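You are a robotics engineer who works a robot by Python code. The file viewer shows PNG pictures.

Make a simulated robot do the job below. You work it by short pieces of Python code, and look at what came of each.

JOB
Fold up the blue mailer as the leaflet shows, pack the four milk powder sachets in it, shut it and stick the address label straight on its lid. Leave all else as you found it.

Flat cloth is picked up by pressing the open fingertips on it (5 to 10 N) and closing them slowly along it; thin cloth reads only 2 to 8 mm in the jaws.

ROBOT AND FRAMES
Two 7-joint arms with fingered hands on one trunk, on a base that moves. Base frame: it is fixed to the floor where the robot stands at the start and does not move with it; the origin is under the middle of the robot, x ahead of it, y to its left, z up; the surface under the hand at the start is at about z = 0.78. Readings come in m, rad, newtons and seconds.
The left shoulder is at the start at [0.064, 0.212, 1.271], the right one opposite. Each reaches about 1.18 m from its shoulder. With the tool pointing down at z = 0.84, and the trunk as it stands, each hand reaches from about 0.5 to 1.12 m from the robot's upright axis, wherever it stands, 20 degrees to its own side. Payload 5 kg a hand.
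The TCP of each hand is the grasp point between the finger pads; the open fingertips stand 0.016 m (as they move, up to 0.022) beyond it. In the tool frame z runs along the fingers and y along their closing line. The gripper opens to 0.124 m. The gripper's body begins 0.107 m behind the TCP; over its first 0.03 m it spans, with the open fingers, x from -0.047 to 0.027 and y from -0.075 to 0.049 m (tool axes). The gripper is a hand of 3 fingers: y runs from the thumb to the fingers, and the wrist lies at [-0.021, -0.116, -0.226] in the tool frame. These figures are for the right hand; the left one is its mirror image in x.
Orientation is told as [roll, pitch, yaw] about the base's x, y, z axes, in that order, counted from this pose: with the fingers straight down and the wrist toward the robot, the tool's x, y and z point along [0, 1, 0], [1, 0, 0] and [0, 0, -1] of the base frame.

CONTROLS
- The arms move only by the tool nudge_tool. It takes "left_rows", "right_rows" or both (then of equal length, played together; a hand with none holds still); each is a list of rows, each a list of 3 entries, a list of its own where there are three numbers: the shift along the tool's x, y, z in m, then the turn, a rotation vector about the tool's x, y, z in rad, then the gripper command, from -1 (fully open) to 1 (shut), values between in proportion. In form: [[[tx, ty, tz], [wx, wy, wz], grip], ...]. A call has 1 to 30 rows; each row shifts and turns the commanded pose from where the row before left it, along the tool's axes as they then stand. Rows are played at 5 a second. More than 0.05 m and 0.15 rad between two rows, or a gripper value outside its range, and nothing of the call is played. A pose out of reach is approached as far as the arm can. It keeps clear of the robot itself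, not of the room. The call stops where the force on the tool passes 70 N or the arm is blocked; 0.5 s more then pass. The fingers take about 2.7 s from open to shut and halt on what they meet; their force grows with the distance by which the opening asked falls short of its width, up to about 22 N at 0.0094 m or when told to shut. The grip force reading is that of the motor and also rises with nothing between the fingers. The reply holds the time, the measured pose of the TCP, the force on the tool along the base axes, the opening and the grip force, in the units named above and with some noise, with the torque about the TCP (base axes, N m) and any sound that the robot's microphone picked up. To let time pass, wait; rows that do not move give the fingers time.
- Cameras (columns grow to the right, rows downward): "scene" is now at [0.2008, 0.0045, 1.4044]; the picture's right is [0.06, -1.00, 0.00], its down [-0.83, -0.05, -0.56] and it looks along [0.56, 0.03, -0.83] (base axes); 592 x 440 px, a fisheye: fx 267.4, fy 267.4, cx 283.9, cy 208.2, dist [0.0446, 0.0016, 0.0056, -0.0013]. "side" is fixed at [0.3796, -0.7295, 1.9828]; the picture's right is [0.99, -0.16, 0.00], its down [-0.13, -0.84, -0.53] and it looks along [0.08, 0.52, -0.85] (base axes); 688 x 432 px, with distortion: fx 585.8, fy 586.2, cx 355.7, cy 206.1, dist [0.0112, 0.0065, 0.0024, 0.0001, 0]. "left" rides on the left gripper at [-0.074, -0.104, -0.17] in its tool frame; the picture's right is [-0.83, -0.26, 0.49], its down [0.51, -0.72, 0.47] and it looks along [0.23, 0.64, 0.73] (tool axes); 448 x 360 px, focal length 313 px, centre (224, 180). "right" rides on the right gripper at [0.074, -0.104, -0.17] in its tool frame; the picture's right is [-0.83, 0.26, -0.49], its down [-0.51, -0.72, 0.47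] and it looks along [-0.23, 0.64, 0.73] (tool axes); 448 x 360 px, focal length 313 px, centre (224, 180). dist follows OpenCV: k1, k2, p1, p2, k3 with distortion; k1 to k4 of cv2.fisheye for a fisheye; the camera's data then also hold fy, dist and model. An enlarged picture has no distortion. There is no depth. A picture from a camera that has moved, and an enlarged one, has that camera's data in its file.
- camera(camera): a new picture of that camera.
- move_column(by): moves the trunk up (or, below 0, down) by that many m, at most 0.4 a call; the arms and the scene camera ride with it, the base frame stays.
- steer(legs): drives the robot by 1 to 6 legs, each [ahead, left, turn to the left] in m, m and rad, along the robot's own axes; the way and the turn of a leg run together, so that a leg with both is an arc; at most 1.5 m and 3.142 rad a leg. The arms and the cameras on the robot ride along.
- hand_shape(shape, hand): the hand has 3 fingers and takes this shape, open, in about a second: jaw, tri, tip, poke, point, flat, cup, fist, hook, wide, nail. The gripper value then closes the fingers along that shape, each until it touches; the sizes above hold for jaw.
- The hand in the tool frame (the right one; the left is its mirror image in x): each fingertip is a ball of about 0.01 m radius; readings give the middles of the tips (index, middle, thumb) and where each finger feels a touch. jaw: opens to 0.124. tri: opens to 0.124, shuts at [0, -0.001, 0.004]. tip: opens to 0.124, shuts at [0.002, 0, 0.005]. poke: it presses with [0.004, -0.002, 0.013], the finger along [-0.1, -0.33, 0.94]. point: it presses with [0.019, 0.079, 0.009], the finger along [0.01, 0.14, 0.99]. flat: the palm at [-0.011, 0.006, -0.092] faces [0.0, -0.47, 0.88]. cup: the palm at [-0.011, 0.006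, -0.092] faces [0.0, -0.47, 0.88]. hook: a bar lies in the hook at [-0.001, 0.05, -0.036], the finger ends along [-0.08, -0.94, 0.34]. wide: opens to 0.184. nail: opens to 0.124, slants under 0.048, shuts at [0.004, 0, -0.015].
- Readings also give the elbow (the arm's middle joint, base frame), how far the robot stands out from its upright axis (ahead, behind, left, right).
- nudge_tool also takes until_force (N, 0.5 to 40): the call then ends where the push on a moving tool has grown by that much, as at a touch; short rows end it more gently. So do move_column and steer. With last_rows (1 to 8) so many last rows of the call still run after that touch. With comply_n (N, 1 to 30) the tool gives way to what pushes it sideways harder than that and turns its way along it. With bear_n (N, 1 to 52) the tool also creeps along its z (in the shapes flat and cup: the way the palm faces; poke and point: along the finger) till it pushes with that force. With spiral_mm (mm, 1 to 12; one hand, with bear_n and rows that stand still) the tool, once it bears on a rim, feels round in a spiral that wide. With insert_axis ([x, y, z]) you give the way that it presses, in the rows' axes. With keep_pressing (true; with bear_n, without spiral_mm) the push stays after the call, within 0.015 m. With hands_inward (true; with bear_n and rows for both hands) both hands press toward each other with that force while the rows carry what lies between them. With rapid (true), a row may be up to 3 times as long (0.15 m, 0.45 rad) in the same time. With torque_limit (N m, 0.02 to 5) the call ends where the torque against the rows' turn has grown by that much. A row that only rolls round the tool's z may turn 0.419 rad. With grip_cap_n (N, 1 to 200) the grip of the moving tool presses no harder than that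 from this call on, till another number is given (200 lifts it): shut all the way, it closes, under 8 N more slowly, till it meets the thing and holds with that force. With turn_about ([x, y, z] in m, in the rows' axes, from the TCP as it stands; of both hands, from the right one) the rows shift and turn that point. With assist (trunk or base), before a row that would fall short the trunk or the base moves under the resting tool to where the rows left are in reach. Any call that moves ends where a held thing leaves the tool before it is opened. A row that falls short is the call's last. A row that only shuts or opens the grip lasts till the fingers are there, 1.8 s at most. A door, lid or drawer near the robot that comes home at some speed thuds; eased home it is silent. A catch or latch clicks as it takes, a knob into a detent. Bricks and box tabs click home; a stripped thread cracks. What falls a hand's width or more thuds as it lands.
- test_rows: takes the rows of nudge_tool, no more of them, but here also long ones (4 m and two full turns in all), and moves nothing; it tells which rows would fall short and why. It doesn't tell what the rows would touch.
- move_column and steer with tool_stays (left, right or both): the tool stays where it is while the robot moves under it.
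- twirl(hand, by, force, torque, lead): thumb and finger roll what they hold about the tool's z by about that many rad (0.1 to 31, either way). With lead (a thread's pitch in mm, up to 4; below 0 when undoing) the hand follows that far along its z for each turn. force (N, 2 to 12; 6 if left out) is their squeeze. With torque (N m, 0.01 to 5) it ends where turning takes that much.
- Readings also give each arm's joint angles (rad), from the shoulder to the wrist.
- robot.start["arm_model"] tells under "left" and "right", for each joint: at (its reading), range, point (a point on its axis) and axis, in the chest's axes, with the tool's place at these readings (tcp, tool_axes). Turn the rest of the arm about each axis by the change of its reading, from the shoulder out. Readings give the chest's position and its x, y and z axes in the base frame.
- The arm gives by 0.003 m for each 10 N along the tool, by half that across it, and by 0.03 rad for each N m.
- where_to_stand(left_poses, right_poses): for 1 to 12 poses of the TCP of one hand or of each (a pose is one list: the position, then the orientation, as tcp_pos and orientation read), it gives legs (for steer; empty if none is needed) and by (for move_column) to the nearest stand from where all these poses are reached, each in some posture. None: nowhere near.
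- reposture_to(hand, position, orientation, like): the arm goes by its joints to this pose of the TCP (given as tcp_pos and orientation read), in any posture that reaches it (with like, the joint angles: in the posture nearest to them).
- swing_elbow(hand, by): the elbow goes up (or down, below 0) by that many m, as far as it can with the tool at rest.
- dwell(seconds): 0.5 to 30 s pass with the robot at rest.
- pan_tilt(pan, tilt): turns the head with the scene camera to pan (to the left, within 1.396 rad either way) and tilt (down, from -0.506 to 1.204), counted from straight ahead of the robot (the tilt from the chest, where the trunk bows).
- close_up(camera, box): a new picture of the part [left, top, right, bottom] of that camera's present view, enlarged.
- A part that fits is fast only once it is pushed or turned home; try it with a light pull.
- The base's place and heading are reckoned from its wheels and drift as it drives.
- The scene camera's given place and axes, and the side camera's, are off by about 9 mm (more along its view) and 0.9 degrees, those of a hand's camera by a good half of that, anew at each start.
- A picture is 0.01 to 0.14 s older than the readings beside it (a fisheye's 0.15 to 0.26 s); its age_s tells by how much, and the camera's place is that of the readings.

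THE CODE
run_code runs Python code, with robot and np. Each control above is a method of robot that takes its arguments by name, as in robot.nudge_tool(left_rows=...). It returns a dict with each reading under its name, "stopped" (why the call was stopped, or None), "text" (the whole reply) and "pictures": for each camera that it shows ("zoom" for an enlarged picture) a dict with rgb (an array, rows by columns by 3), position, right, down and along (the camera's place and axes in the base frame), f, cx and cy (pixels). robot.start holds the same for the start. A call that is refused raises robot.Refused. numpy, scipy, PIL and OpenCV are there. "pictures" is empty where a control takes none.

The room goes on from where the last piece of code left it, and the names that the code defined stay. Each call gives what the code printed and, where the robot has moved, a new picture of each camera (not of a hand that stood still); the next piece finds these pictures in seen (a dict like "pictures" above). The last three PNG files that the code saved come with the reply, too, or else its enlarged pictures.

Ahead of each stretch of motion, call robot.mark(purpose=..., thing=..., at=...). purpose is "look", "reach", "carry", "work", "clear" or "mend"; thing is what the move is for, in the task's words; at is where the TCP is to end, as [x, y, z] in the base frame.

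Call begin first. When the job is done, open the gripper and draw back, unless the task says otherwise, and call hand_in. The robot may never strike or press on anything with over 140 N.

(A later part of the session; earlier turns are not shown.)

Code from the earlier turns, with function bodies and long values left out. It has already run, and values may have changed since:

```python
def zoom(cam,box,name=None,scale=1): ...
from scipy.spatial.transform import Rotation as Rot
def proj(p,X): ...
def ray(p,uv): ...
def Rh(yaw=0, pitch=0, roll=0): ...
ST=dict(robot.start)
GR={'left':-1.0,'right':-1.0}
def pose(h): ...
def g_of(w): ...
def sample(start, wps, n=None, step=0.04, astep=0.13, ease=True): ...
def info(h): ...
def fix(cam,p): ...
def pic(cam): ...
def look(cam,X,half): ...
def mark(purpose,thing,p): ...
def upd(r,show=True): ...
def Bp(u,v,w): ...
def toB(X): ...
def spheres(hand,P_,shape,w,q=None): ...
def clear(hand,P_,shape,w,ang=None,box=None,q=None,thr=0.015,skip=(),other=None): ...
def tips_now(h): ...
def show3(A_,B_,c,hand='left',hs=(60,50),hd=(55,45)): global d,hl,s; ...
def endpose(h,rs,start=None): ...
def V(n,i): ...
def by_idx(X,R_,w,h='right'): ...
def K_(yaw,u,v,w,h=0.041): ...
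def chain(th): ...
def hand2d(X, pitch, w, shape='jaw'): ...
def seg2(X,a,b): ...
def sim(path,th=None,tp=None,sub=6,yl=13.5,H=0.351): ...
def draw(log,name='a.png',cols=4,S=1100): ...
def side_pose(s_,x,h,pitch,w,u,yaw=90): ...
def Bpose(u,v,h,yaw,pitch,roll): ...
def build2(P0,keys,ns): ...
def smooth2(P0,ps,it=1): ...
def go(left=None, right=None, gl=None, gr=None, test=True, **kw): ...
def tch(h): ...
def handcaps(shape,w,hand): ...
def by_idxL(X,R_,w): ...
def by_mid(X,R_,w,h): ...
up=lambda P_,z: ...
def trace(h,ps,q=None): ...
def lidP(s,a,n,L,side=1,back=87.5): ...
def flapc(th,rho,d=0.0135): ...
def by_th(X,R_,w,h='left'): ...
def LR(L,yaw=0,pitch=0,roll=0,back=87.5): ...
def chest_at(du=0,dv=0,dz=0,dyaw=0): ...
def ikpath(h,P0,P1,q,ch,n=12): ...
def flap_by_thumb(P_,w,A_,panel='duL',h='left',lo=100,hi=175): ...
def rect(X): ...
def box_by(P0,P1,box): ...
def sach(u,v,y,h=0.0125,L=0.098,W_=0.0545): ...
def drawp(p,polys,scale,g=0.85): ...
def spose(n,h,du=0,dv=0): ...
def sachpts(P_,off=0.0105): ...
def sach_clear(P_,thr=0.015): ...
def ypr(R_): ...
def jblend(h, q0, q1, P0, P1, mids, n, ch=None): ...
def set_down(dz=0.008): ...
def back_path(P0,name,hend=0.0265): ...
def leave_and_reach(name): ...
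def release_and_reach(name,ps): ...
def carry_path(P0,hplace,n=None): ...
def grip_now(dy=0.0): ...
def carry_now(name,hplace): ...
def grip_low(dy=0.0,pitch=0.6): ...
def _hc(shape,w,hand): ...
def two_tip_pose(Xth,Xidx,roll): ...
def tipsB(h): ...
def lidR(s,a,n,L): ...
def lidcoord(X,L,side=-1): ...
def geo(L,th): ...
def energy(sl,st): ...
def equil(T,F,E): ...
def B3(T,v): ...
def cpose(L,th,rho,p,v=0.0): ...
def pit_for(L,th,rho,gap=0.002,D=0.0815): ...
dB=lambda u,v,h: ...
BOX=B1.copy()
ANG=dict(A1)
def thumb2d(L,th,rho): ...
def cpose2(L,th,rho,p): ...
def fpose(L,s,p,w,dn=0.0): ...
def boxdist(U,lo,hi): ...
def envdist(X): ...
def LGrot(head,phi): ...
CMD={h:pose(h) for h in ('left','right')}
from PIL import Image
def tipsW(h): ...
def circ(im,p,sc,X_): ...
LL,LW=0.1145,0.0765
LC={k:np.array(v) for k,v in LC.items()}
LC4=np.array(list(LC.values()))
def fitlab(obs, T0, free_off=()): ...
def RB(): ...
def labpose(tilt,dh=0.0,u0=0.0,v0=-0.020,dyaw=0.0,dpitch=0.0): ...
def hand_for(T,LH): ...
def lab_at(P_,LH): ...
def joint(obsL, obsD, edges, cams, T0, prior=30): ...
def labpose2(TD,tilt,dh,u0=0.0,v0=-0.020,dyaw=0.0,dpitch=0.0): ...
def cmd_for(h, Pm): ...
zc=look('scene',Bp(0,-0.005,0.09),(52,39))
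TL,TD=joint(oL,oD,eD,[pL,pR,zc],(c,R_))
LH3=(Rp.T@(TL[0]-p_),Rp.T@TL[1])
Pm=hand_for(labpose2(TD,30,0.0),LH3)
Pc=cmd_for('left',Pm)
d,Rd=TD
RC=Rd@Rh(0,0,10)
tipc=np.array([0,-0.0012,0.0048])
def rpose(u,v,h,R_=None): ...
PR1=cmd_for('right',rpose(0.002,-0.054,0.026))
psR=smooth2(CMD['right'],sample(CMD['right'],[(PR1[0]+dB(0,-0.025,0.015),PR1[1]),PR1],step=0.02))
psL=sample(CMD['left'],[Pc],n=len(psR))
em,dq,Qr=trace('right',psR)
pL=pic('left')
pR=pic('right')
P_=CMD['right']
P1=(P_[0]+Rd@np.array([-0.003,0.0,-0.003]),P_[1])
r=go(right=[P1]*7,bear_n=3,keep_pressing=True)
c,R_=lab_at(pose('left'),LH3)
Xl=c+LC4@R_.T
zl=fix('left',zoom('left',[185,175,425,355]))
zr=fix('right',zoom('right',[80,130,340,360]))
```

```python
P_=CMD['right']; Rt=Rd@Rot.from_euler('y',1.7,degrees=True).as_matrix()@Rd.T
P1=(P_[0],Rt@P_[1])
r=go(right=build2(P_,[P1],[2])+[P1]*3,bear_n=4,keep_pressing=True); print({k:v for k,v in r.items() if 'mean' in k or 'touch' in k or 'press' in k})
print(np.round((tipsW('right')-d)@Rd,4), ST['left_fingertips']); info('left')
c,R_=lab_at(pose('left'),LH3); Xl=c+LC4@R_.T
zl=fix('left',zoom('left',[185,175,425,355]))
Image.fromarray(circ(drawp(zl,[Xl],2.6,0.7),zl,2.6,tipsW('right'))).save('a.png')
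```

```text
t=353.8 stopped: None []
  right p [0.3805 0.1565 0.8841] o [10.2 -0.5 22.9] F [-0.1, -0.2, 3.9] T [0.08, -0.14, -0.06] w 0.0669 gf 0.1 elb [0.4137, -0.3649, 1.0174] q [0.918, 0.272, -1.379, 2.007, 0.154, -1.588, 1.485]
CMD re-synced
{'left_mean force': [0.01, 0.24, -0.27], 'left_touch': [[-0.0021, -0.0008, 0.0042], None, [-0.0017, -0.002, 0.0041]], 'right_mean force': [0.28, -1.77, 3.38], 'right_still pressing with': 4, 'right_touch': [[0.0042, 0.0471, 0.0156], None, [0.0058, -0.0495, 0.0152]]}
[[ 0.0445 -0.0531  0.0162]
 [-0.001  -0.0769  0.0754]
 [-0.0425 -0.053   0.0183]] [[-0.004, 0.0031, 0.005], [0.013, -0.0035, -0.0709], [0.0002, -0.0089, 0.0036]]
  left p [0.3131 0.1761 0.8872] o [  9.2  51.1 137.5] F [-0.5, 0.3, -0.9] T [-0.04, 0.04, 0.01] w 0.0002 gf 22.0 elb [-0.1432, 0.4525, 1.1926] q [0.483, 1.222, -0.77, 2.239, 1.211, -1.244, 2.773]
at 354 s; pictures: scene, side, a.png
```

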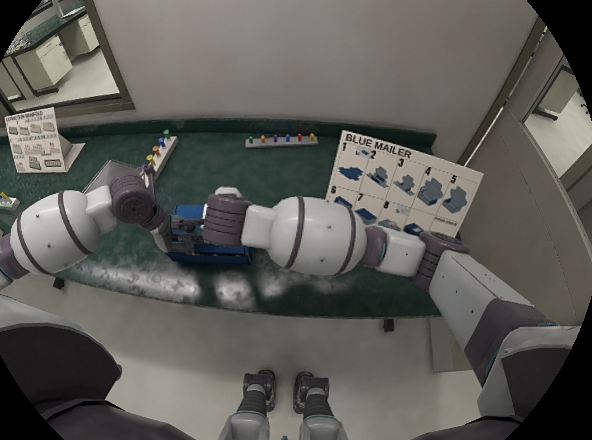

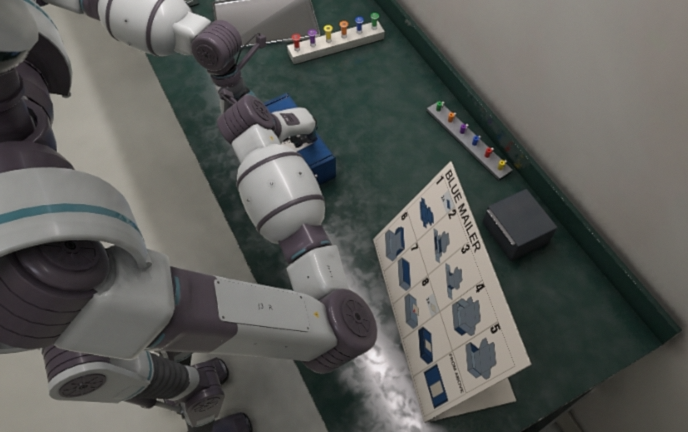

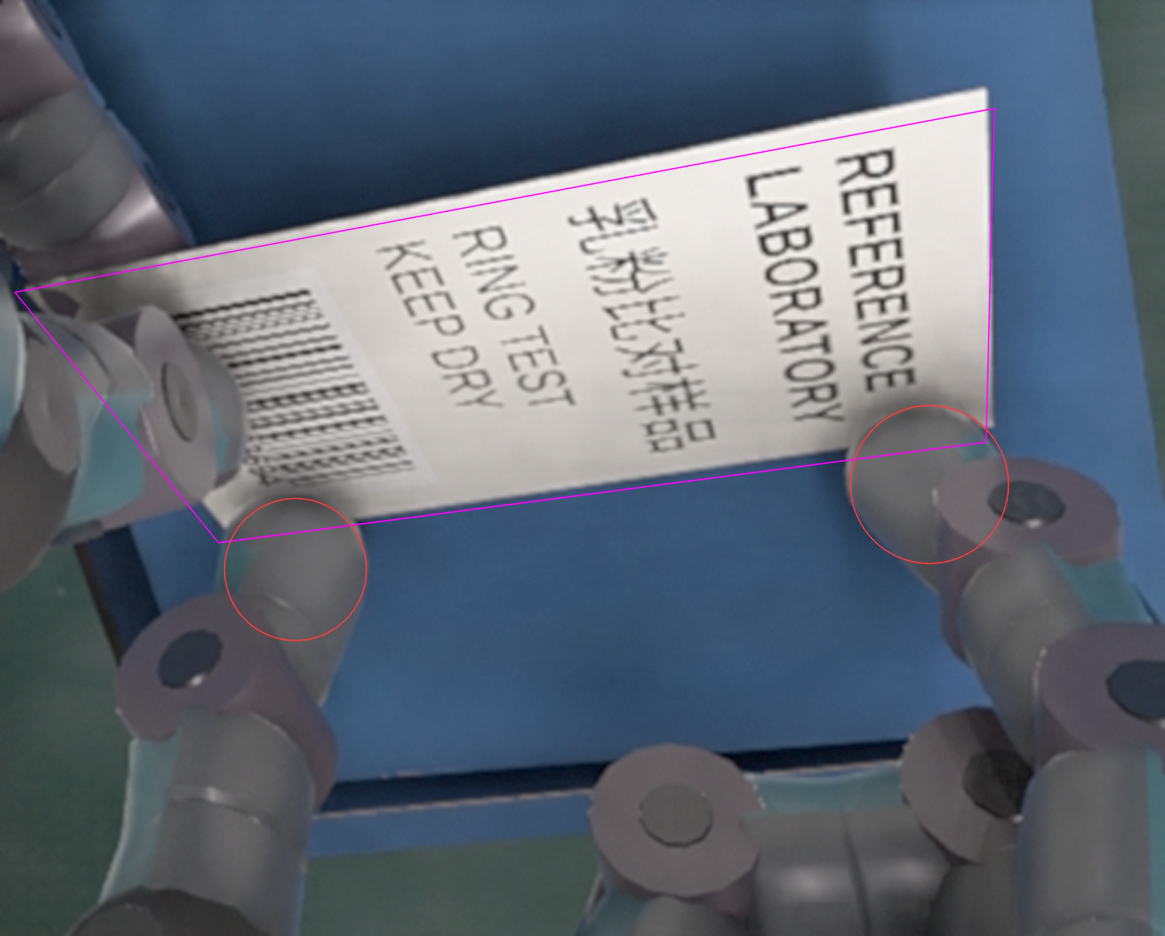

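```python
P_=CMD['right']; Rt=Rd@Rot.from_euler('y',-0.45,degrees=True).as_matrix()@Rd.T
P1=(P_[0],Rt@P_[1])
r=go(right=[P1]*4,bear_n=4,keep_pressing=True); print({k:v for k,v in r.items() if 'mean' in k or 'touch' in k or 'press' in k})
print(np.round((tipsW('right')-d)@Rd,4),'T lid',np.round(Rd.T@np.array(ST['right_wrist_torque']),2))
zl=fix('left',zoom('left',[185,175,425,355]))
Image.fromarray(circ(drawp(zl,[Xl],2.6,0.7),zl,2.6,tipsW('right'))).save('a.png')
P0=CMD['left']; oth=spheres('right',pose('right'),'jaw',0.066,ST['right_joint angles'])
for dv in ([-0.012,0.003,0],[-0.028,0.01,0.001],[-0.04,0.04,0.015],[-0.04,0.12,0.05]):
    P_=(P0[0]+Rd@np.array(dv),P0[1]); em,dq,Q=trace('left',[P_]); print(dv,em,np.round(Q[-1],2),clear('left',P_,'jaw',0.012,None,None,Q[-1],other=oth))
```

```text
t=355.0 stopped: None []
  right p [0.3812 0.1565 0.8818] o [10.2 -0.8 22.7] F [0.7, -1.7, 5.6] T [0.07, -0.12, -0.03] w 0.0655 gf 0.0 elb [0.416, -0.3605, 1.0186] q [0.918, 0.272, -1.382, 2.007, 0.147, -1.587, 1.487]
CMD re-synced
{'left_mean force': [-0.04, 0.18, -0.48], 'left_touch': [[-0.0013, -0.0021, 0.0045], None, [-0.0022, -0.0022, 0.0044]], 'right_mean force': [0.65, -0.44, 3.72], 'right_still pressing with': 4, 'right_touch': [[0.0022, 0.047, 0.0153], None, [0.0049, -0.0485, 0.0159]]}
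[[ 0.0451 -0.0535  0.0141]
 [-0.0008 -0.0772  0.073 ]
 [-0.0411 -0.0529  0.0176]] T lid [ 0.02 -0.14 -0.03]
[-0.012, 0.003, 0] 5.899847642768561e-07 [ 0.46  1.24 -0.77  2.26  1.2  -1.22  2.79] ['OTHER/th0 15']
[-0.028, 0.01, 0.001] 5.924334453350574e-06 [ 0.43  1.29 -0.77  2.29  1.2  -1.18  2.79] ['OTHER/th0 27']
[-0.04, 0.04, 0.015] 0.00010112403683191744 [ 0.38  1.4  -0.75  2.31  1.26 -1.1   2.75] []
[-0.04, 0.12, 0.05] 2.3652707908839563e-05 [ 0.32  1.65 -0.71  2.27  1.49 -0.93  2.55] []
at 355 s; pictures: scene, side, a.png
```

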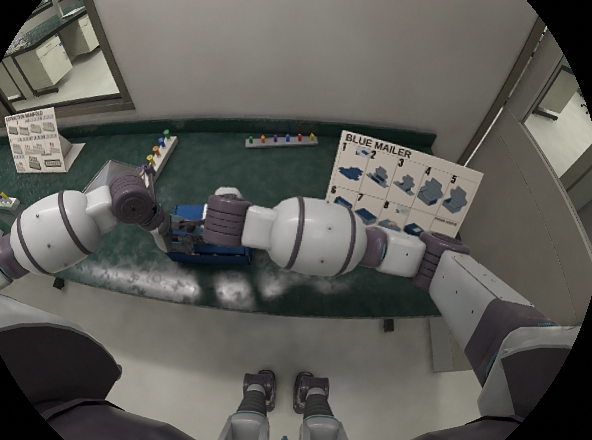

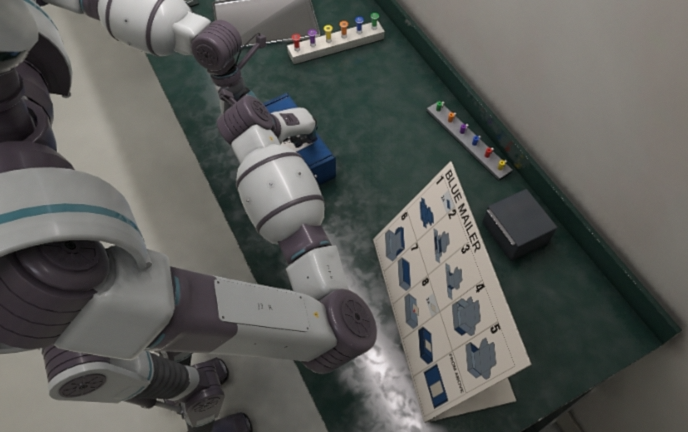

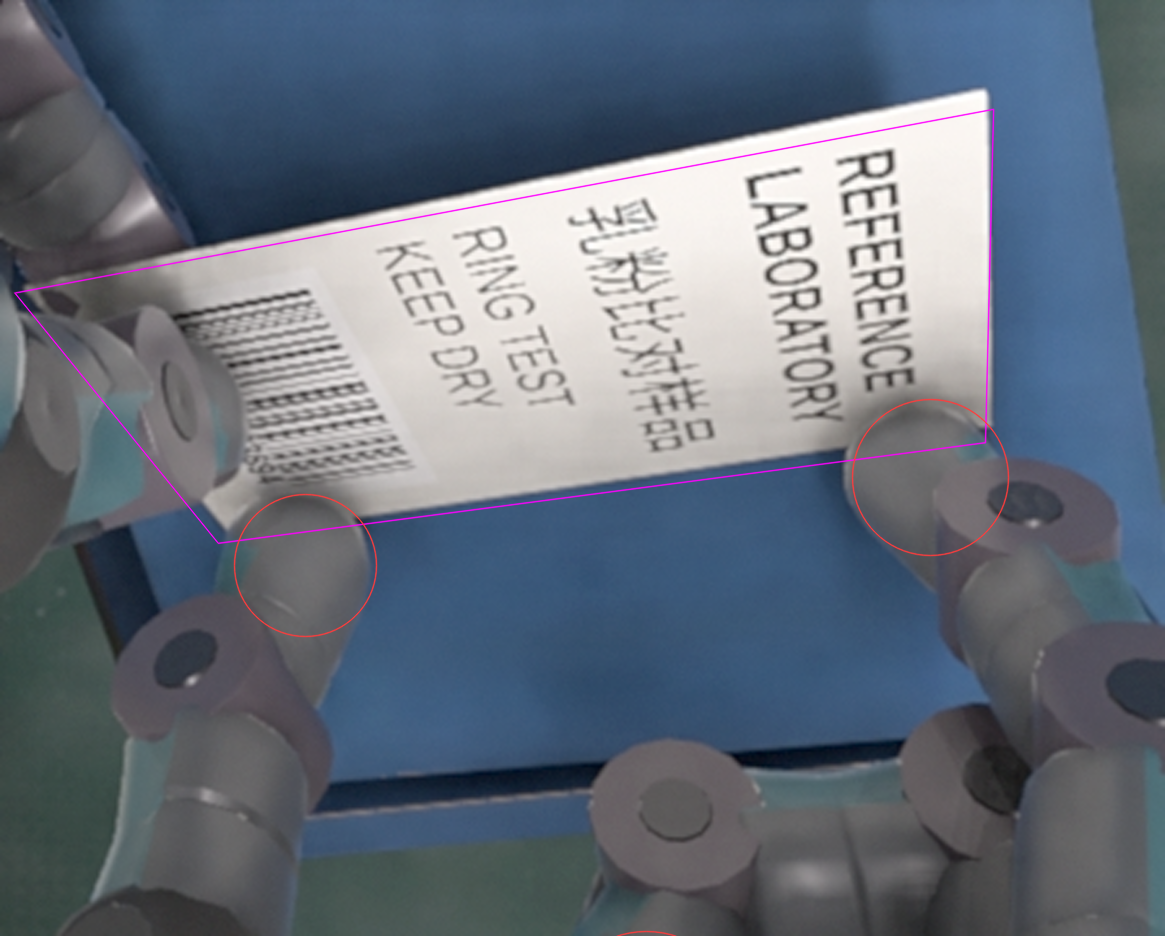

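```python
def onlid(p,uv,h=0.0):
    r_=ray(p,uv); n=Rd[:,2]; t=((d+h*n-p['position'])@n)/(r_@n); return (p['position']+t*r_-d)@Rd
from scipy.ndimage import map_coordinates, gaussian_filter
def edge(p,a,b,sc,w=5,n=25,ch=None,sign=0):
    # refine a straight edge between two points given at the scale sc; returns points in picture px
    g=p['rgb'].astype(float); g=g.mean(2) if ch is None else g[...,ch]; g=gaussian_filter(g,0.7)
    a=np.array(a)/sc; b=np.array(b)/sc; t=(b-a)/np.linalg.norm(b-a); nn=np.array([-t[1],t[0]]); s=np.linspace(-w,w,8*w+1); out=[]
    for X in np.linspace(a,b,n):
        pts=X+s[:,None]*nn; v=map_coordinates(g,[pts[:,1]-0.5,pts[:,0]-0.5],order=3,mode='nearest'); dv=np.gradient(v); dv=np.abs(dv) if sign==0 else sign*dv
        out.append(pts[dv.argmax()])
    return np.array(out)
def line_lid(p,pts,h=0.0):
    X=np.array([onlid(p,q,h) for q in pts])[:,:2]; m=X.mean(0); v=np.linalg.svd(X-m)[2][0]; ang=(np.degrees(np.arctan2(v[1],v[0]))+45)%180-45
    return np.round(m,4),round(ang,2),round(float(np.std((X-m)@np.array([-v[1],v[0]])))*1000,2)
print('label right',line_lid(zl,edge(zl,(380,514),(830,453),2.6,w=4)))
print('lid right',line_lid(zl,edge(zl,(345,781),(890,742),2.6,w=2,sign=-1,ch=2)))
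print('lid back',line_lid(zl,edge(zl,(1092,10),(1160,480),2.6,w=4,ch=2)))
```

```text
label right (array([ 0.0017, -0.0571]), np.float64(0.89), 0.03)
lid right (array([-0.0074, -0.1084]), np.float64(-0.15), 0.3)
lid back (array([ 0.0755, -0.0322]), np.float64(90.28), 0.07)
at 355 s; pictures: none, as the robot has not moved
```

```python
P0=CMD['left']
offs=[[0,0,0],[0,0,0],[-0.003,0.0005,0],[-0.008,0.002,0],[-0.014,0.004,0],[-0.021,0.007,0],[-0.028,0.012,0.001],[-0.034,0.022,0.004],[-0.037,0.034,0.010]]
ps=[(P0[0]+Rd@np.array(o),P0[1]) for o in offs]
mark('clear','address label',ps[-1][0])
r=go(left=ps,gl=g_of(0.011)); print({k:v for k,v in r.items() if 'mean' in k or 'touch' in k or 'press' in k}); info('right')
print(np.round((tipsW('right')-d)@Rd,4))
pL=pic('left'); pR=pic('right')
Image.fromarray(drawp(pL,[],2.6,0.7)).save('a.png'); Image.fromarray(drawp(pR,[],2.6,0.7)).save('b.png')
```

```text
t=358.1 stopped: None []
  left p [0.2672 0.1932 0.8961] o [  9.1  51.2 137.2] F [0.0, 0.4, 0.2] T [0.04, 0.0, 0.01] w 0.0114 gf 0.1 elb [-0.1795, 0.4627, 1.2531] q [0.396, 1.374, -0.752, 2.302, 1.248, -1.119, 2.754]
{'right_still pressing with': 4, 'right_touch': [[-0.0071, 0.0451, 0.0148], None, None]}
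  right p [0.3786 0.1569 0.8784] o [10.1 -0.5 22.8] F [0.6, -0.4, 0.8] T [0.01, -0.03, 0.0] w 0.0643 gf 0.1 elb [0.4146, -0.3632, 1.0154] q [0.913, 0.272, -1.382, 2.0, 0.145, -1.58, 1.485]
[[ 0.042  -0.0504  0.0102]
 [-0.0027 -0.0758  0.0698]
 [-0.0434 -0.0516  0.0145]]
at 358 s; pictures: scene, right, left, side, a.png, b.png
```

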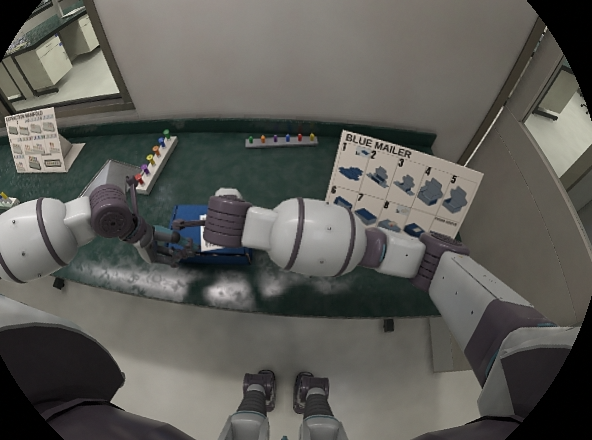

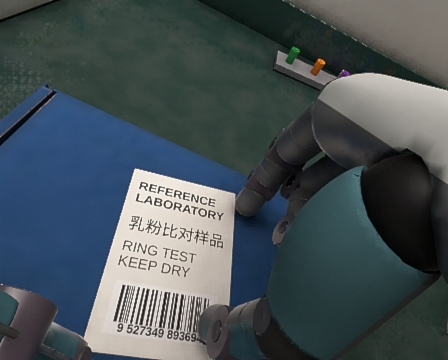

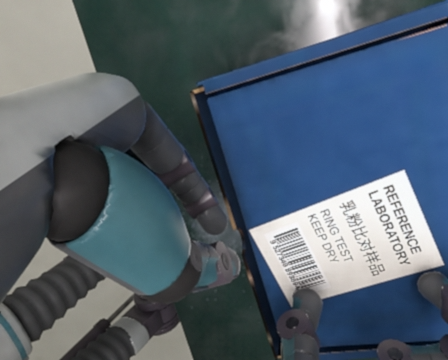

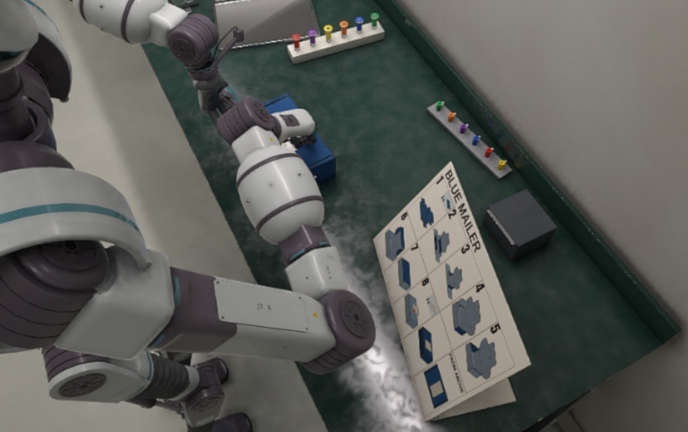

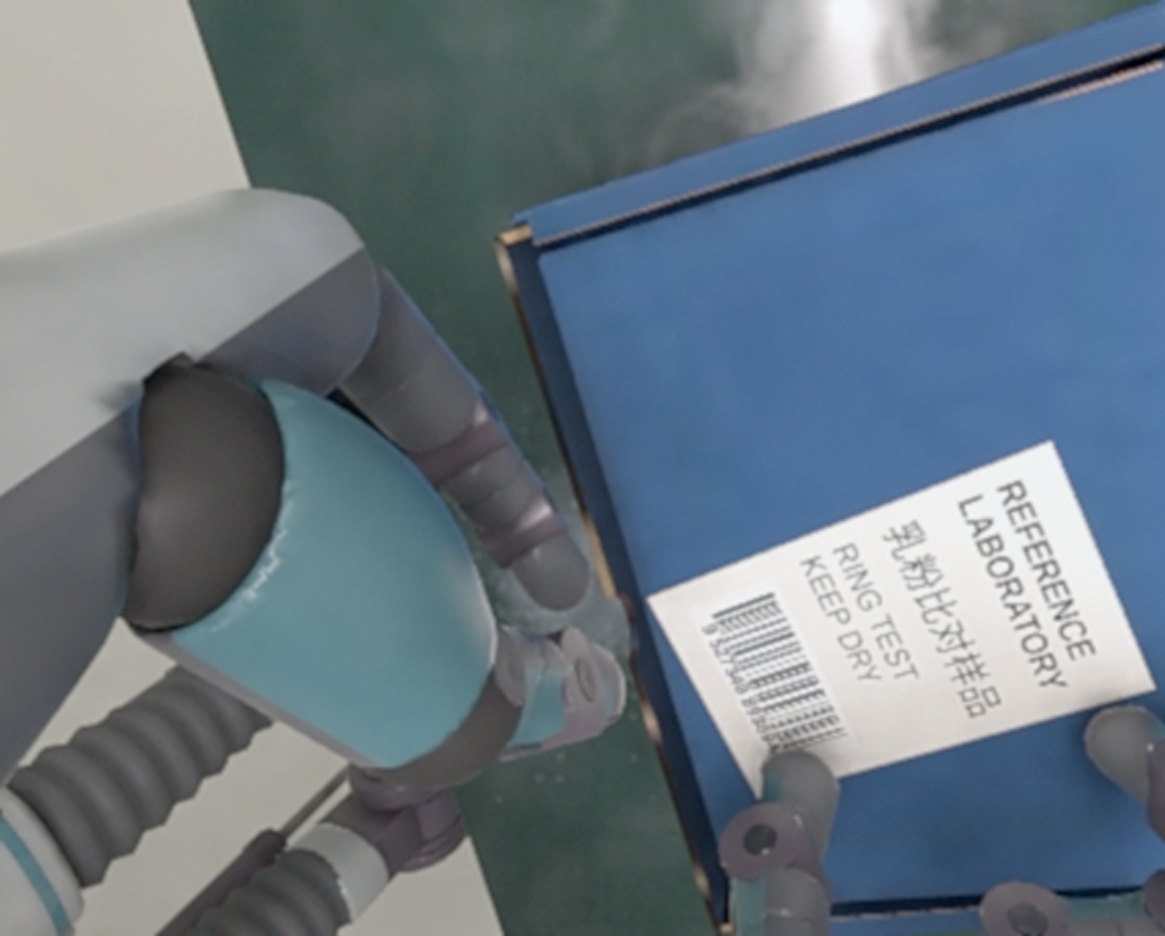

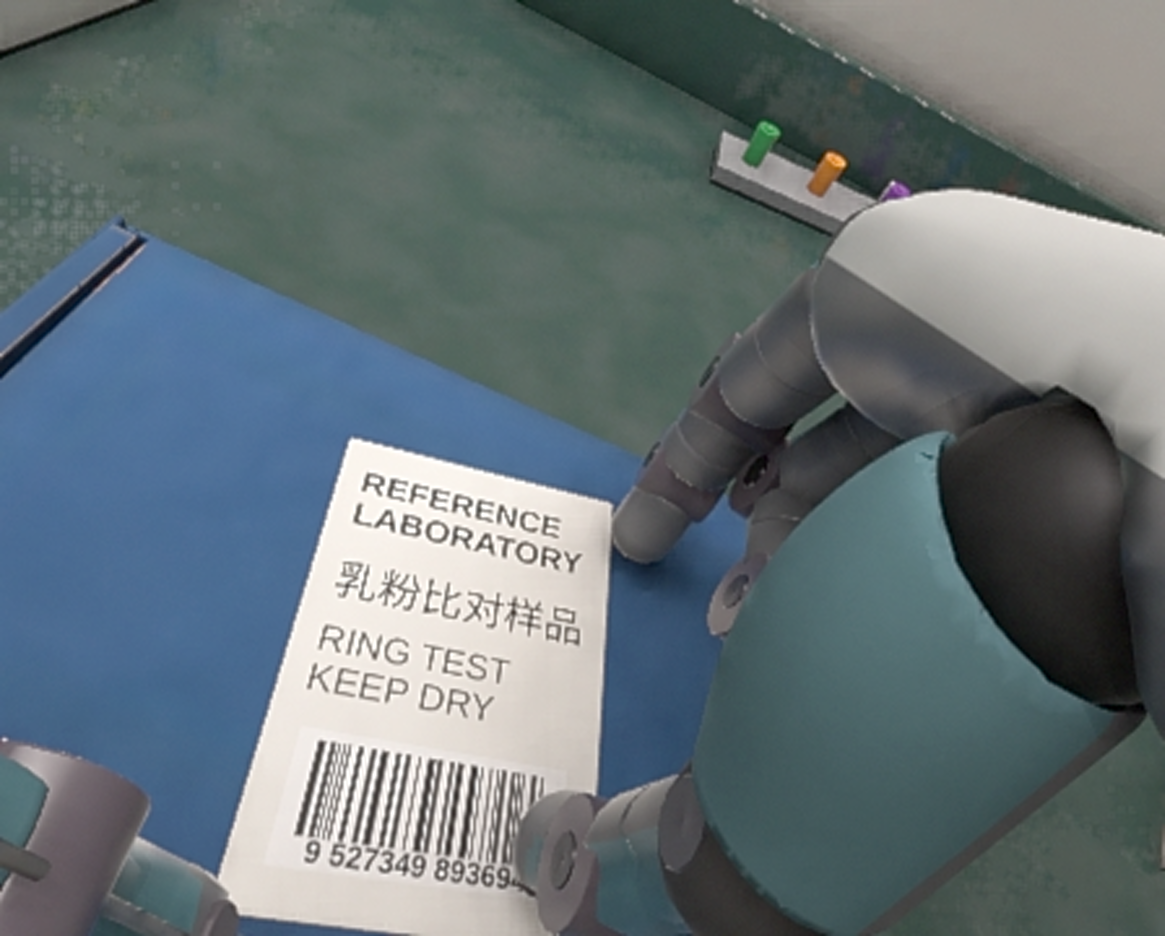

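```python
for n,px in [('NL',(646,598)),('FL',(1052,440)),('FR',(1155,691))]: print('L',n,np.round(onlid(pL,np.array(px)/2.6),4))
for n,px in [('FL',(350,437)),('FR',(613,503))]: print('R',n,np.round(onlid(pR,np.array(px)/2.6),4))
print('lidFL',np.round(onlid(pL,np.array((538,256))/2.6),4),'lidBL',np.round(onlid(pR,np.array((148,239))/2.6),4))
print('left edge',line_lid(pL,edge(pL,(670,589),(1035,447),2.6,w=3)),line_lid(pR,edge(pR,(345,455),(225,860),2.6,w=3)))
print('lid back',line_lid(pR,edge(pR,(170,250),(620,448),2.6,w=3,ch=2)))
zl=fix('left',zoom('left',[235,160,448,345])); Image.fromarray(drawp(zl,[],2.6,0.6)).save('a.png')
zr=fix('right',zoom('right',[70,150,300,360])); Image.fromarray(drawp(zr,[],2.6,0.6)).save('b.png')
print(r['text'])
```

```text
L NL [-0.0731  0.0073  0.    ]
L FL [ 0.0386  0.0311 -0.    ]
L FR [ 0.0543 -0.0446 -0.    ]
R FL [0.0381 0.033  0.    ]
R FR [ 0.0548 -0.0433 -0.    ]
lidFL [-0.0744  0.1095  0.    ] lidBL [ 0.0735  0.113  -0.    ]
left edge (array([-0.0129,  0.02  ]), np.float64(12.0), 0.0) (array([-0.0224,  0.02  ]), np.float64(12.03), 0.06)
lid back (array([0.0755, 0.0347]), np.float64(90.27), 0.15)
clock: 358.1
left_tcp_pos: [0.2672, 0.1932, 0.8961]
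left_orientation: [0.158, 0.894, 2.395]
left_ft_force: [0.0, 0.4, 0.2]
left_wrist_torque: [0.04, 0.0, 0.01]
left_width: 0.0114
left_finger_force: 0.1
left_shape: tip
left_fingertips: [[-0.0028, 0.0158, 0.0051], [0.0125, -0.0041, -0.0569], [0.0006, -0.0167, 0.0037]]
left_joint angles: [0.396, 1.374, -0.752, 2.302, 1.248, -1.119, 2.754]
left_elbow: [-0.1795, 0.4627, 1.2531]
right_tcp_pos: [0.3786, 0.1569, 0.8784]
right_orientation: [0.177, -0.008, 0.398]
right_ft_force: [0.6, -0.4, 0.8]
right_still pressing with: 4
right_wrist_torque: [0.01, -0.03, 0.0]
right_width: 0.0643
right_finger_force: 0.1
right_shape: tip
right_fingertips: [[0.0013, 0.0419, 0.0056], [-0.0134, -0.004, -0.0566], [0.0005, -0.0436, 0.0028]]
right_touch: [[-0.0071, 0.0451, 0.0148], -, -]
right_joint angles: [0.913, 0.272, -1.382, 2.0, 0.145, -1.58, 1.485]
right_elbow: [0.4146, -0.3632, 1.0154]
left joints allow a turn about the tool's z of: [1.92, -0.698]
trunk travel left (down, up): [-0.547, 0.017]
robot x, y, heading: [-0.0054, -0.1954, 0.358]
stands out: [0.554, 0.26, 0.764, 0.38]
chest position: [-0.0088, -0.1929, 1.3687]
chest axes: [[0.9207, 0.3433, -0.1858], [-0.3494, 0.937, 0.0], [0.1741, 0.0649, 0.9826]]
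head pan, tilt: [0.058, 0.979]
at 358 s; pictures: a.png, b.png
```

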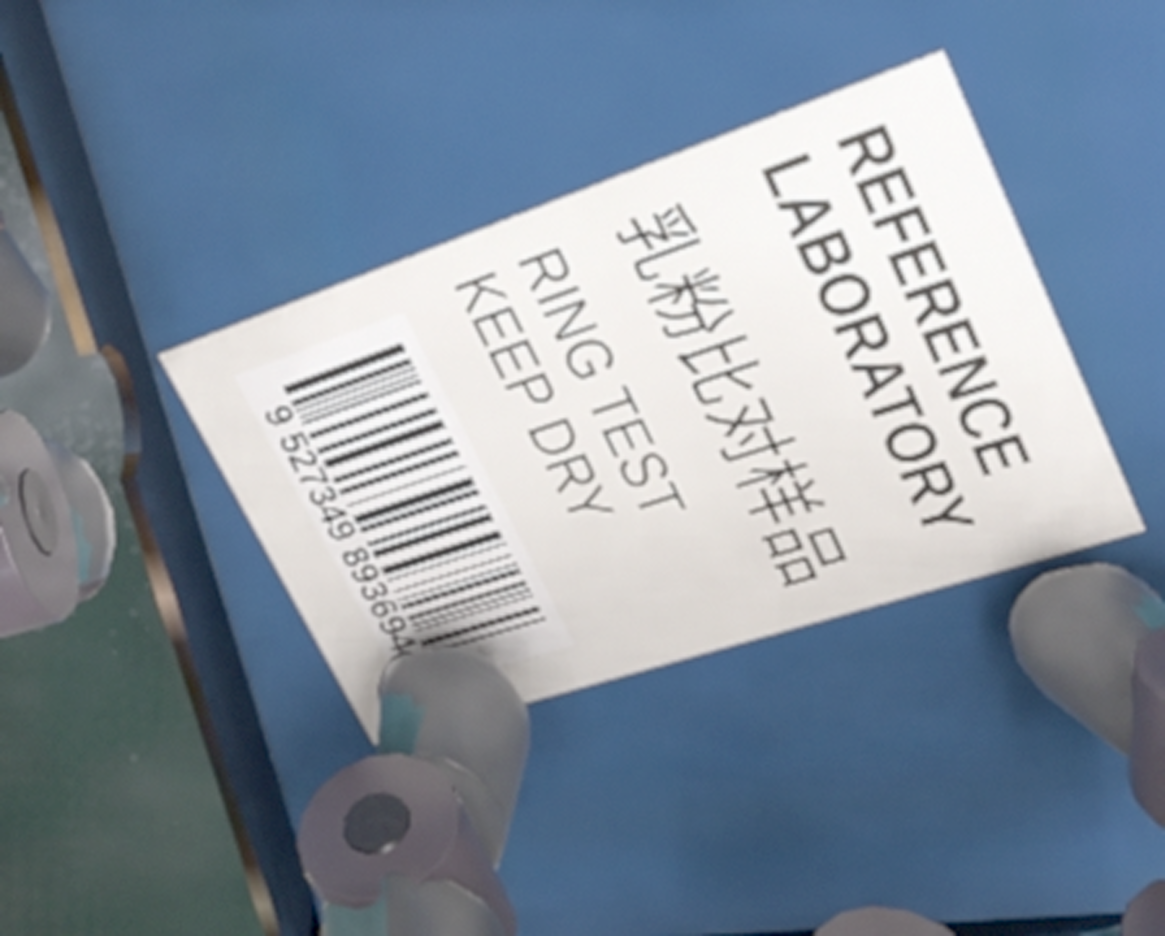

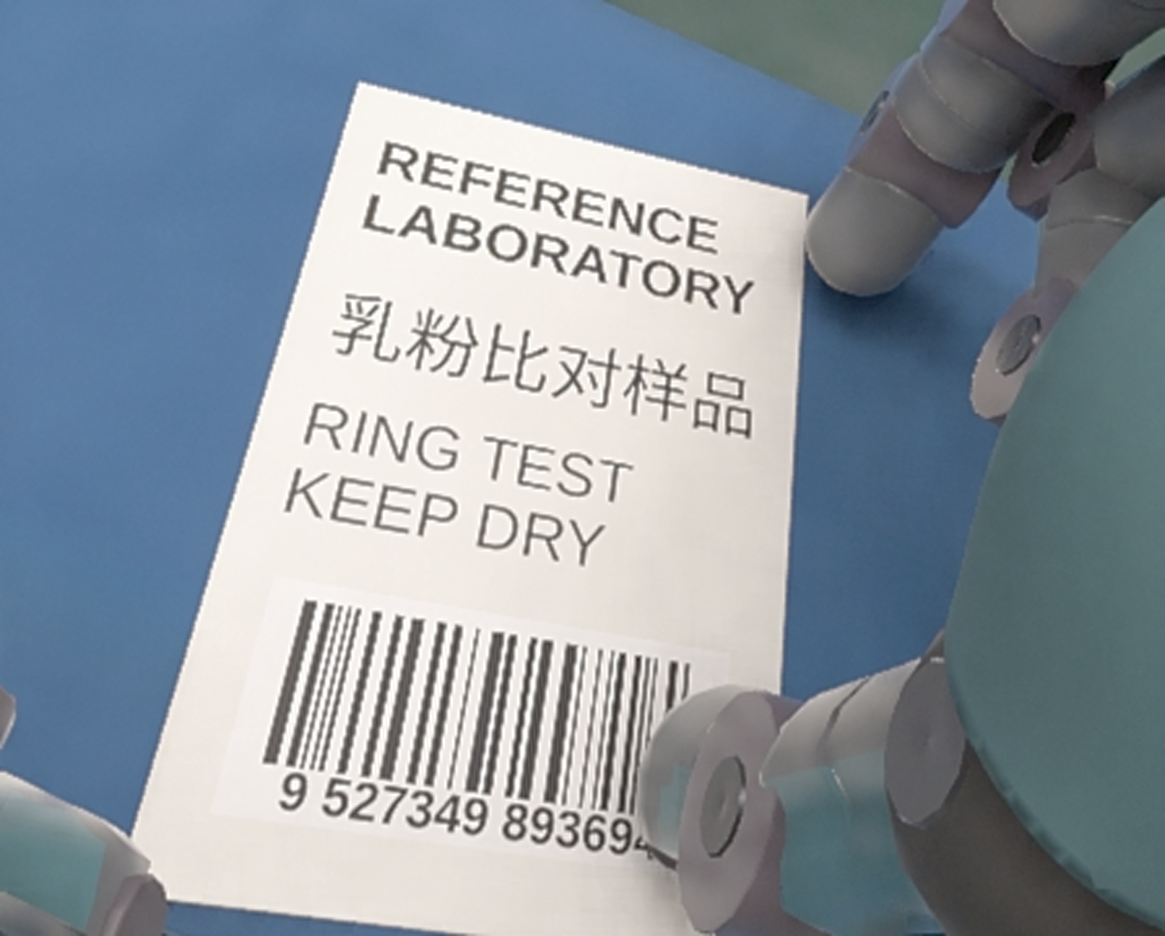

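```python
def Lp(u,v,h): return d+Rd@np.array([u,v,h])
def toL(X): return (np.asarray(X)-d)@Rd
cL=np.array([-0.0092,-0.0182]); yL=np.radians(12.0)
def lab2(x,y,c=None,a=None):
    c=cL if c is None else c; a=yL if a is None else a
    return c+np.array([[np.cos(a),-np.sin(a)],[np.sin(a),np.cos(a)]])@np.array([x,y])
S0=lab2(LL/2-0.011,LW/2+0.008); print(S0)
TIPP=np.array([0.019,0.0775,-0.001])
def ppose(uv,h,yaw,pitch,roll=0):
    R_=Rd@Rh(yaw,pitch,roll); return Lp(uv[0],uv[1],h+0.0105)-R_@TIPP,R_
# left holder
Rl=CMD['left'][1]; PHL=(Lp(-0.035,0.078,0.0125)-Rl@np.array([-0.003,0.0158,0.005]),Rl)
em,dq,QL=trace('left',sample(CMD['left'],[PHL])); print('left',em,np.round(QL[-1],2),clear('left',PHL,'jaw',0.011,ANG,BOX,QL[-1],thr=0.012))
oth=spheres('left',PHL,'jaw',0.011,QL[-1])
for yaw,pitch,roll in [(0,25,0),(25,25,0),(40,25,0),(40,25,10),(55,25,0),(40,35,0),(60,35,0)]:
    P_=ppose(S0,0.003,yaw,pitch,roll); em,dq,Qr=trace('right',sample(CMD['right'],[P_]))
    print(yaw,pitch,roll,round(em,4),np.round(Qr[-1],2),clear('right',P_,'point',0,ANG,BOX,Qr[-1],thr=0.015,other=oth))
def camat(hand,P_):
    s=1 if hand=='right' else -1; p,R_=P_; q=dict(pL if hand=='left' else pR); p0,R0_=pose(hand); M=R_@R0_.T
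    q['position']=p+M@(q['position']-p0)
    for k in ('right','down','along'): q[k]=M@q[k]
    return q
X4=np.array([Lp(*lab2(*LC[k][:2]),0) for k in LC]); print(np.round(proj(camat('left',PHL),X4)))
```

```text
[0.0264 0.0367]
left 4.550242980956329e-06 [ 0.44  1.36 -0.73  2.14  1.35 -1.14  2.59] ['front/mid1 3', 'lid/mid1 -5', 'tuck/mid1 -1', 'efL/mid1 0', 'outL/mid1 -5', 'spL/mid1 -7', 'inL/mid1 -5', 'duL/mid1 -2']
0 25 0 0.0 [ 0.87  0.06 -1.72  1.83 -0.44 -1.78  1.6 ] ['front/fist -17', 'lid/fist -13', 'tuck/fist -12', 'OTHER/idx0 15']
25 25 0 0.0 [ 0.94  0.3  -1.7   1.98 -0.39 -1.3   1.42] ['front/fist -17', 'lid/fist -23', 'tuck/fist -22', 'OTHER/idx0 28']
40 25 0 0.0 [ 0.98  0.41 -1.67  1.99 -0.29 -0.96  1.28] ['front/fist 1', 'lid/fist -23', 'tuck/fist -9', 'OTHER/idx0 33']
40 25 10 0.0 [ 0.92  0.44 -1.6   1.97 -0.25 -0.82  1.34] ['front/fist -1', 'lid/fist -26', 'tuck/fist -10']
55 25 0 0.0 [ 1.06  0.48 -1.67  1.94 -0.1  -0.62  1.08] ['lid/fist -22', 'spR/fist 12', 'inR/fist 11', 'duR/fist 11']
40 35 0 0.0 [ 0.91  0.42 -1.69  1.93 -0.61 -0.87  1.46] ['front/fist 0', 'lid/fist -30', 'tuck/fist -9', 'OTHER/idx0 33']
60 35 0 0.0 [ 0.95  0.51 -1.59  1.85 -0.41 -0.35  1.24] ['lid/fist -29', 'efR/fist 15', 'spR/fist 11', 'inR/fist 8', 'duR/fist 6']
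[[201. 296.]
 [335. 252.]
 [376. 334.]
 [243. 364.]]
at 358 s; pictures: none, as the robot has not moved
```

```python
Rl=Rd@Rot.from_euler('x',16,degrees=True).as_matrix()@Rd.T@CMD['left'][1]; print(np.round(Rd.T@Rl,2))
PHL=(Lp(-0.04,0.078,0.0125)-Rl@np.array([-0.003,0.0158,0.005]),Rl)
PHL0=(PHL[0]+Rd@np.array([0,0,0.005]),Rl)
psL=smooth2(CMD['left'],sample(CMD['left'],[(PHL[0]+Rd@np.array([-0.012,-0.005,0.022]),Rl),PHL0],step=0.02))
em,dq,QL=trace('left',psL); print('left',em,np.round(QL[-1],2),clear('left',PHL,'jaw',0.011,ANG,BOX,QL[-1],thr=0.012))
oth=spheres('left',PHL,'jaw',0.011,QL[-1])
for yaw,pitch,roll in [(0,6,10),(20,6,10),(35,6,10),(35,6,15),(50,6,10)]:
    P_=ppose(S0,0.003,yaw,pitch,roll); em,dq,Qr=trace('right',sample(CMD['right'],[P_]))
    print(yaw,pitch,roll,round(em,4),np.round(Qr[-1],2),clear('right',P_,'point',0,ANG,BOX,Qr[-1],thr=0.015,other=oth))
print(np.round(proj(camat('left',PHL),X4)))
```

```text
[[-0.95 -0.28  0.16]
 [-0.32  0.76 -0.56]
 [ 0.04 -0.58 -0.81]]
left 0.00015666750671397323 [ 0.54  1.24 -0.77  2.24  1.09 -1.48  2.81] ['front/mid1 9', 'lid/idx0 -3', 'tuck/mid1 2', 'efL/mid1 11', 'outL/mid1 7', 'spL/mid1 4', 'inL/mid1 4', 'duL/mid1 7']
0 6 10 0.0 [ 0.86  0.13 -1.52  1.95 -0.09 -1.66  1.58] ['front/fist 14', 'lid/idx0 -2', 'tuck/fist 15', 'OTHER/fist 12']
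20 6 10 0.0 [ 0.94  0.28 -1.52  2.02  0.07 -1.35  1.34] ['lid/idx0 -2', 'tuck/fist 13', 'OTHER/fist 33']
35 6 10 0.0 [ 1.01  0.37 -1.52  2.01  0.26 -1.1   1.12] ['lid/idx0 -2']
35 6 15 0.0 [ 0.99  0.4  -1.5   2.    0.3  -1.02  1.13] ['lid/idx0 -2']
50 6 10 0.0 [ 1.12  0.42 -1.56  1.94  0.52 -0.87  0.83] ['lid/idx0 -2']
[[200. 313.]
 [346. 264.]
 [396. 373.]
 [240. 409.]]
at 358 s; pictures: none, as the robot has not moved
```

```python
CMD['right']=pose('right'); P0=CMD['right']
Ppre=ppose(S0,0.004,38,6,8)
Pup=(P0[0]+Rd@np.array([-0.005,0.012,0.03]),Rd@Rh(14,1,9))
mark('mend','address label',Ppre[0])
psR=sample(P0,[(P0[0]+Rd@np.array([0,0,0.012]),P0[1]),Pup],n=len(psL),step=0.02)
print(len(psL),len(psR))
r=go(left=psL,right=psR)
upd(robot.hand_shape(shape='point',hand='right')); GR['right']=-1.0
print(ST['right_fingertips'],np.round(toL(tipsW('right')),4),np.round(toL(tipsW('left')),4),[ (k,ST[k]) for k in ST if 'touch' in k])
pL=pic('left'); Image.fromarray(drawp(pL,[X4],2.6,0.7)).save('a.png')
```

```text
5 5
t=360.0 stopped: None []
  left p [0.2958 0.2512 0.892 ] o [  1.   36.  131.9] F [-0.8, 0.0, 0.5] T [0.01, -0.03, 0.0] w 0.0115 gf 0.0 elb [-0.1404, 0.4581, 1.2063] q [0.539, 1.244, -0.77, 2.238, 1.089, -1.484, 2.803]
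  right p [0.3703 0.1662 0.9075] o [ 8.5 -2.5 36.8] F [0.3, 1.1, 0.0] T [-0.01, 0.0, -0.02] w 0.0651 gf 0.0 elb [0.4395, -0.3651, 1.0434] q [0.99, 0.297, -1.408, 2.044, 0.237, -1.477, 1.316]
t=361.6 stopped: None []
[[0.0186, 0.0794, -0.001], [-0.0139, -0.0099, -0.0634], [0.026, 0.0495, -0.0257]] [[ 0.0696 -0.0043  0.0507]
 [-0.008  -0.0665  0.1058]
 [ 0.0393 -0.0082  0.0758]] [[-0.04    0.0766  0.0177]
 [-0.0585  0.0913  0.0803]
 [-0.0339  0.0515  0.0369]] []
at 362 s; pictures: scene, right, left, side, a.png
```

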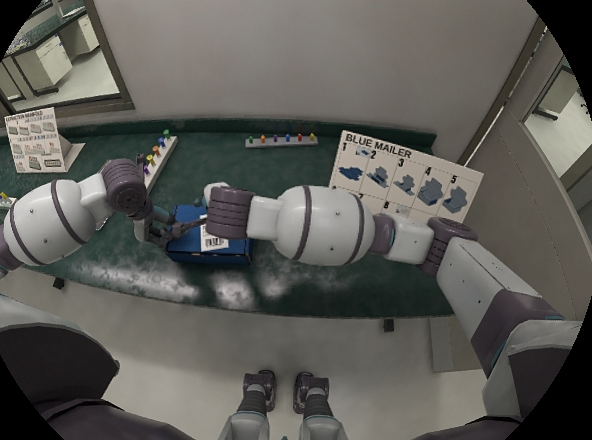

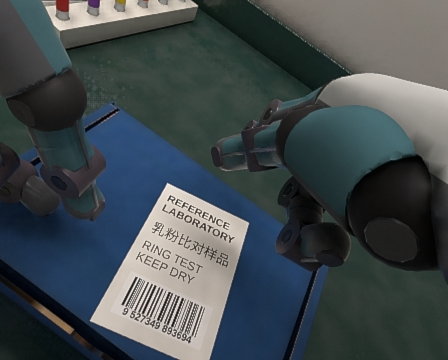

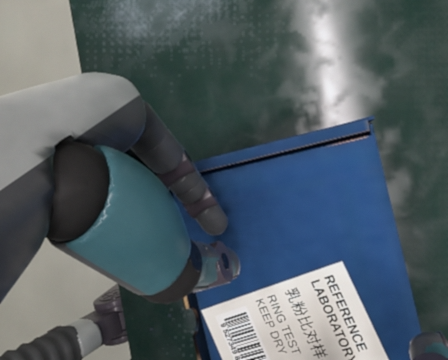

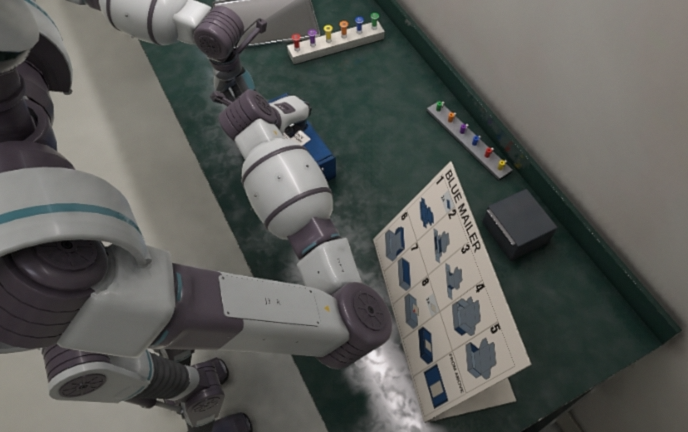

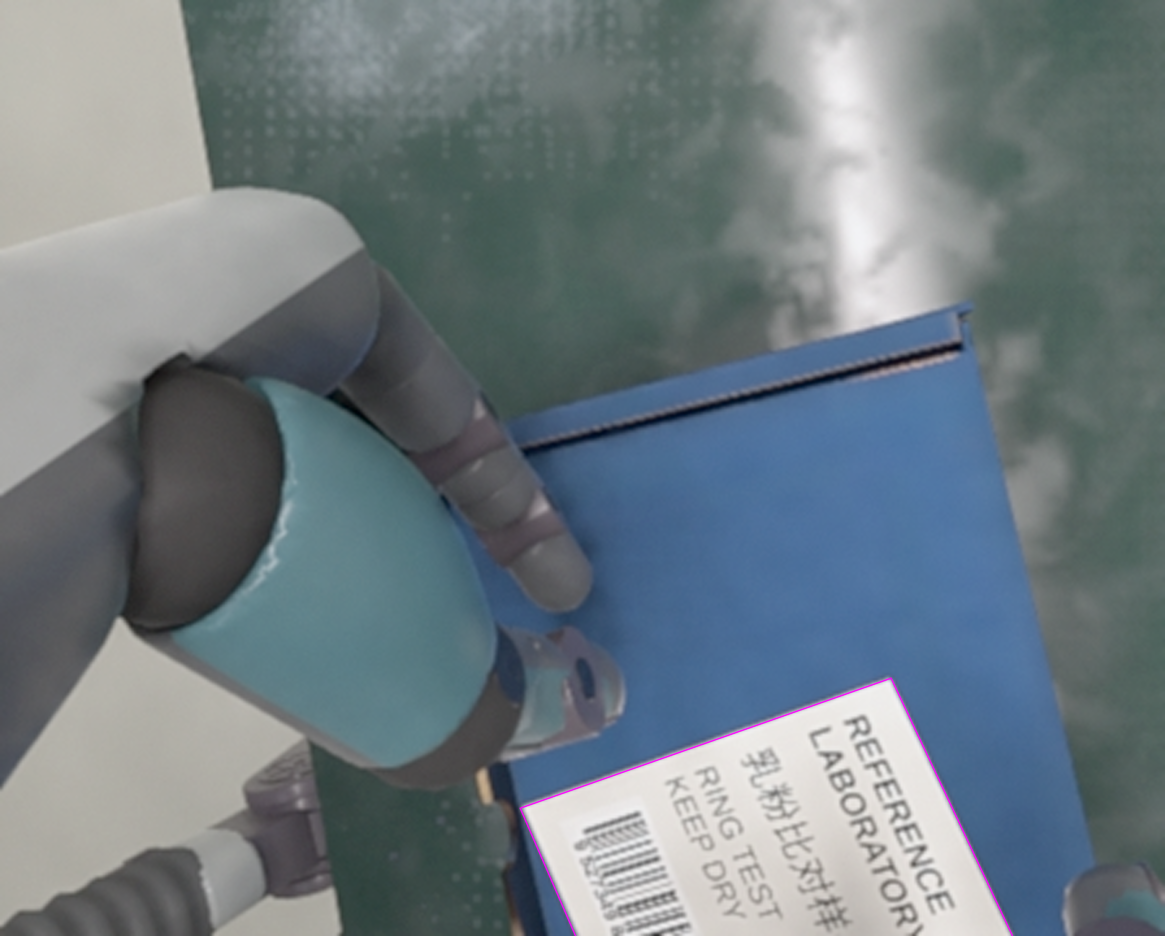

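```python
TIPP=np.array([0.0186,0.0794,-0.001]); CMD['right']=pose('right'); P0=CMD['right']
Ppre=ppose(S0,0.004,36,5,8); Pmid=ppose(S0+np.array([0.004,-0.004]),0.022,32,4,8)
psR=smooth2(P0,sample(P0,[Pmid,Ppre],step=0.018))
print([clear('right',P_,'point',0,None,None,None,other=spheres('left',pose('left'),'jaw',0.011)) for P_ in psR])
r=go(right=psR)
P0=CMD['left']; r=go(left=build2(P0,[(P0[0]+Rd@np.array([0,0,-0.010]),P0[1])],[6]),until_force=3)
print(np.round(toL(tipsW('right')),4),np.round(toL(tipsW('left')),4),[ (k,ST[k]) for k in ST if 'touch' in k])
pL=pic('left'); Image.fromarray(circ(drawp(pL,[X4],2.6,0.7),pL,2.6,tipsW('right'))).save('a.png')
```

```text
[[], [], [], [], []]
t=363.1 stopped: None []
  right p [0.3427 0.1723 0.8645] o [ 7.3 -6.1 58.3] F [-0.8, -0.6, 0.3] T [-0.04, 0.0, 0.0] w 0.0 gf 0.1 elb [0.4515, -0.3921, 1.0551] q [1.016, 0.358, -1.511, 2.009, 0.281, -1.138, 1.072]
t=365.2 stopped: stopped in row 6 (left hand): the force on the tool changed by as much as was asked; the commanded pose now lies on the row's line, as far along as the tool got []
  left p [0.2982 0.2548 0.8849] o [  0.8  36.  131.7] F [0.7, 0.1, 3.4] T [0.07, -0.01, 0.01] w 0.0092 gf 0.1 elb [-0.1366, 0.4582, 1.202] q [0.532, 1.237, -0.773, 2.225, 1.075, -1.475, 2.8]
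CMD re-synced
[[ 0.0248  0.036   0.0118]
 [-0.0262 -0.0517  0.0682]
 [-0.0101  0.01    0.0409]] [[-0.0356  0.0771  0.012 ]
 [-0.055   0.0937  0.073 ]
 [-0.0304  0.0538  0.0296]] [('left_touch', [[-0.0059, 0.0161, 0.0167], None, None])]
at 365 s; pictures: scene, right, left, side, a.png
```

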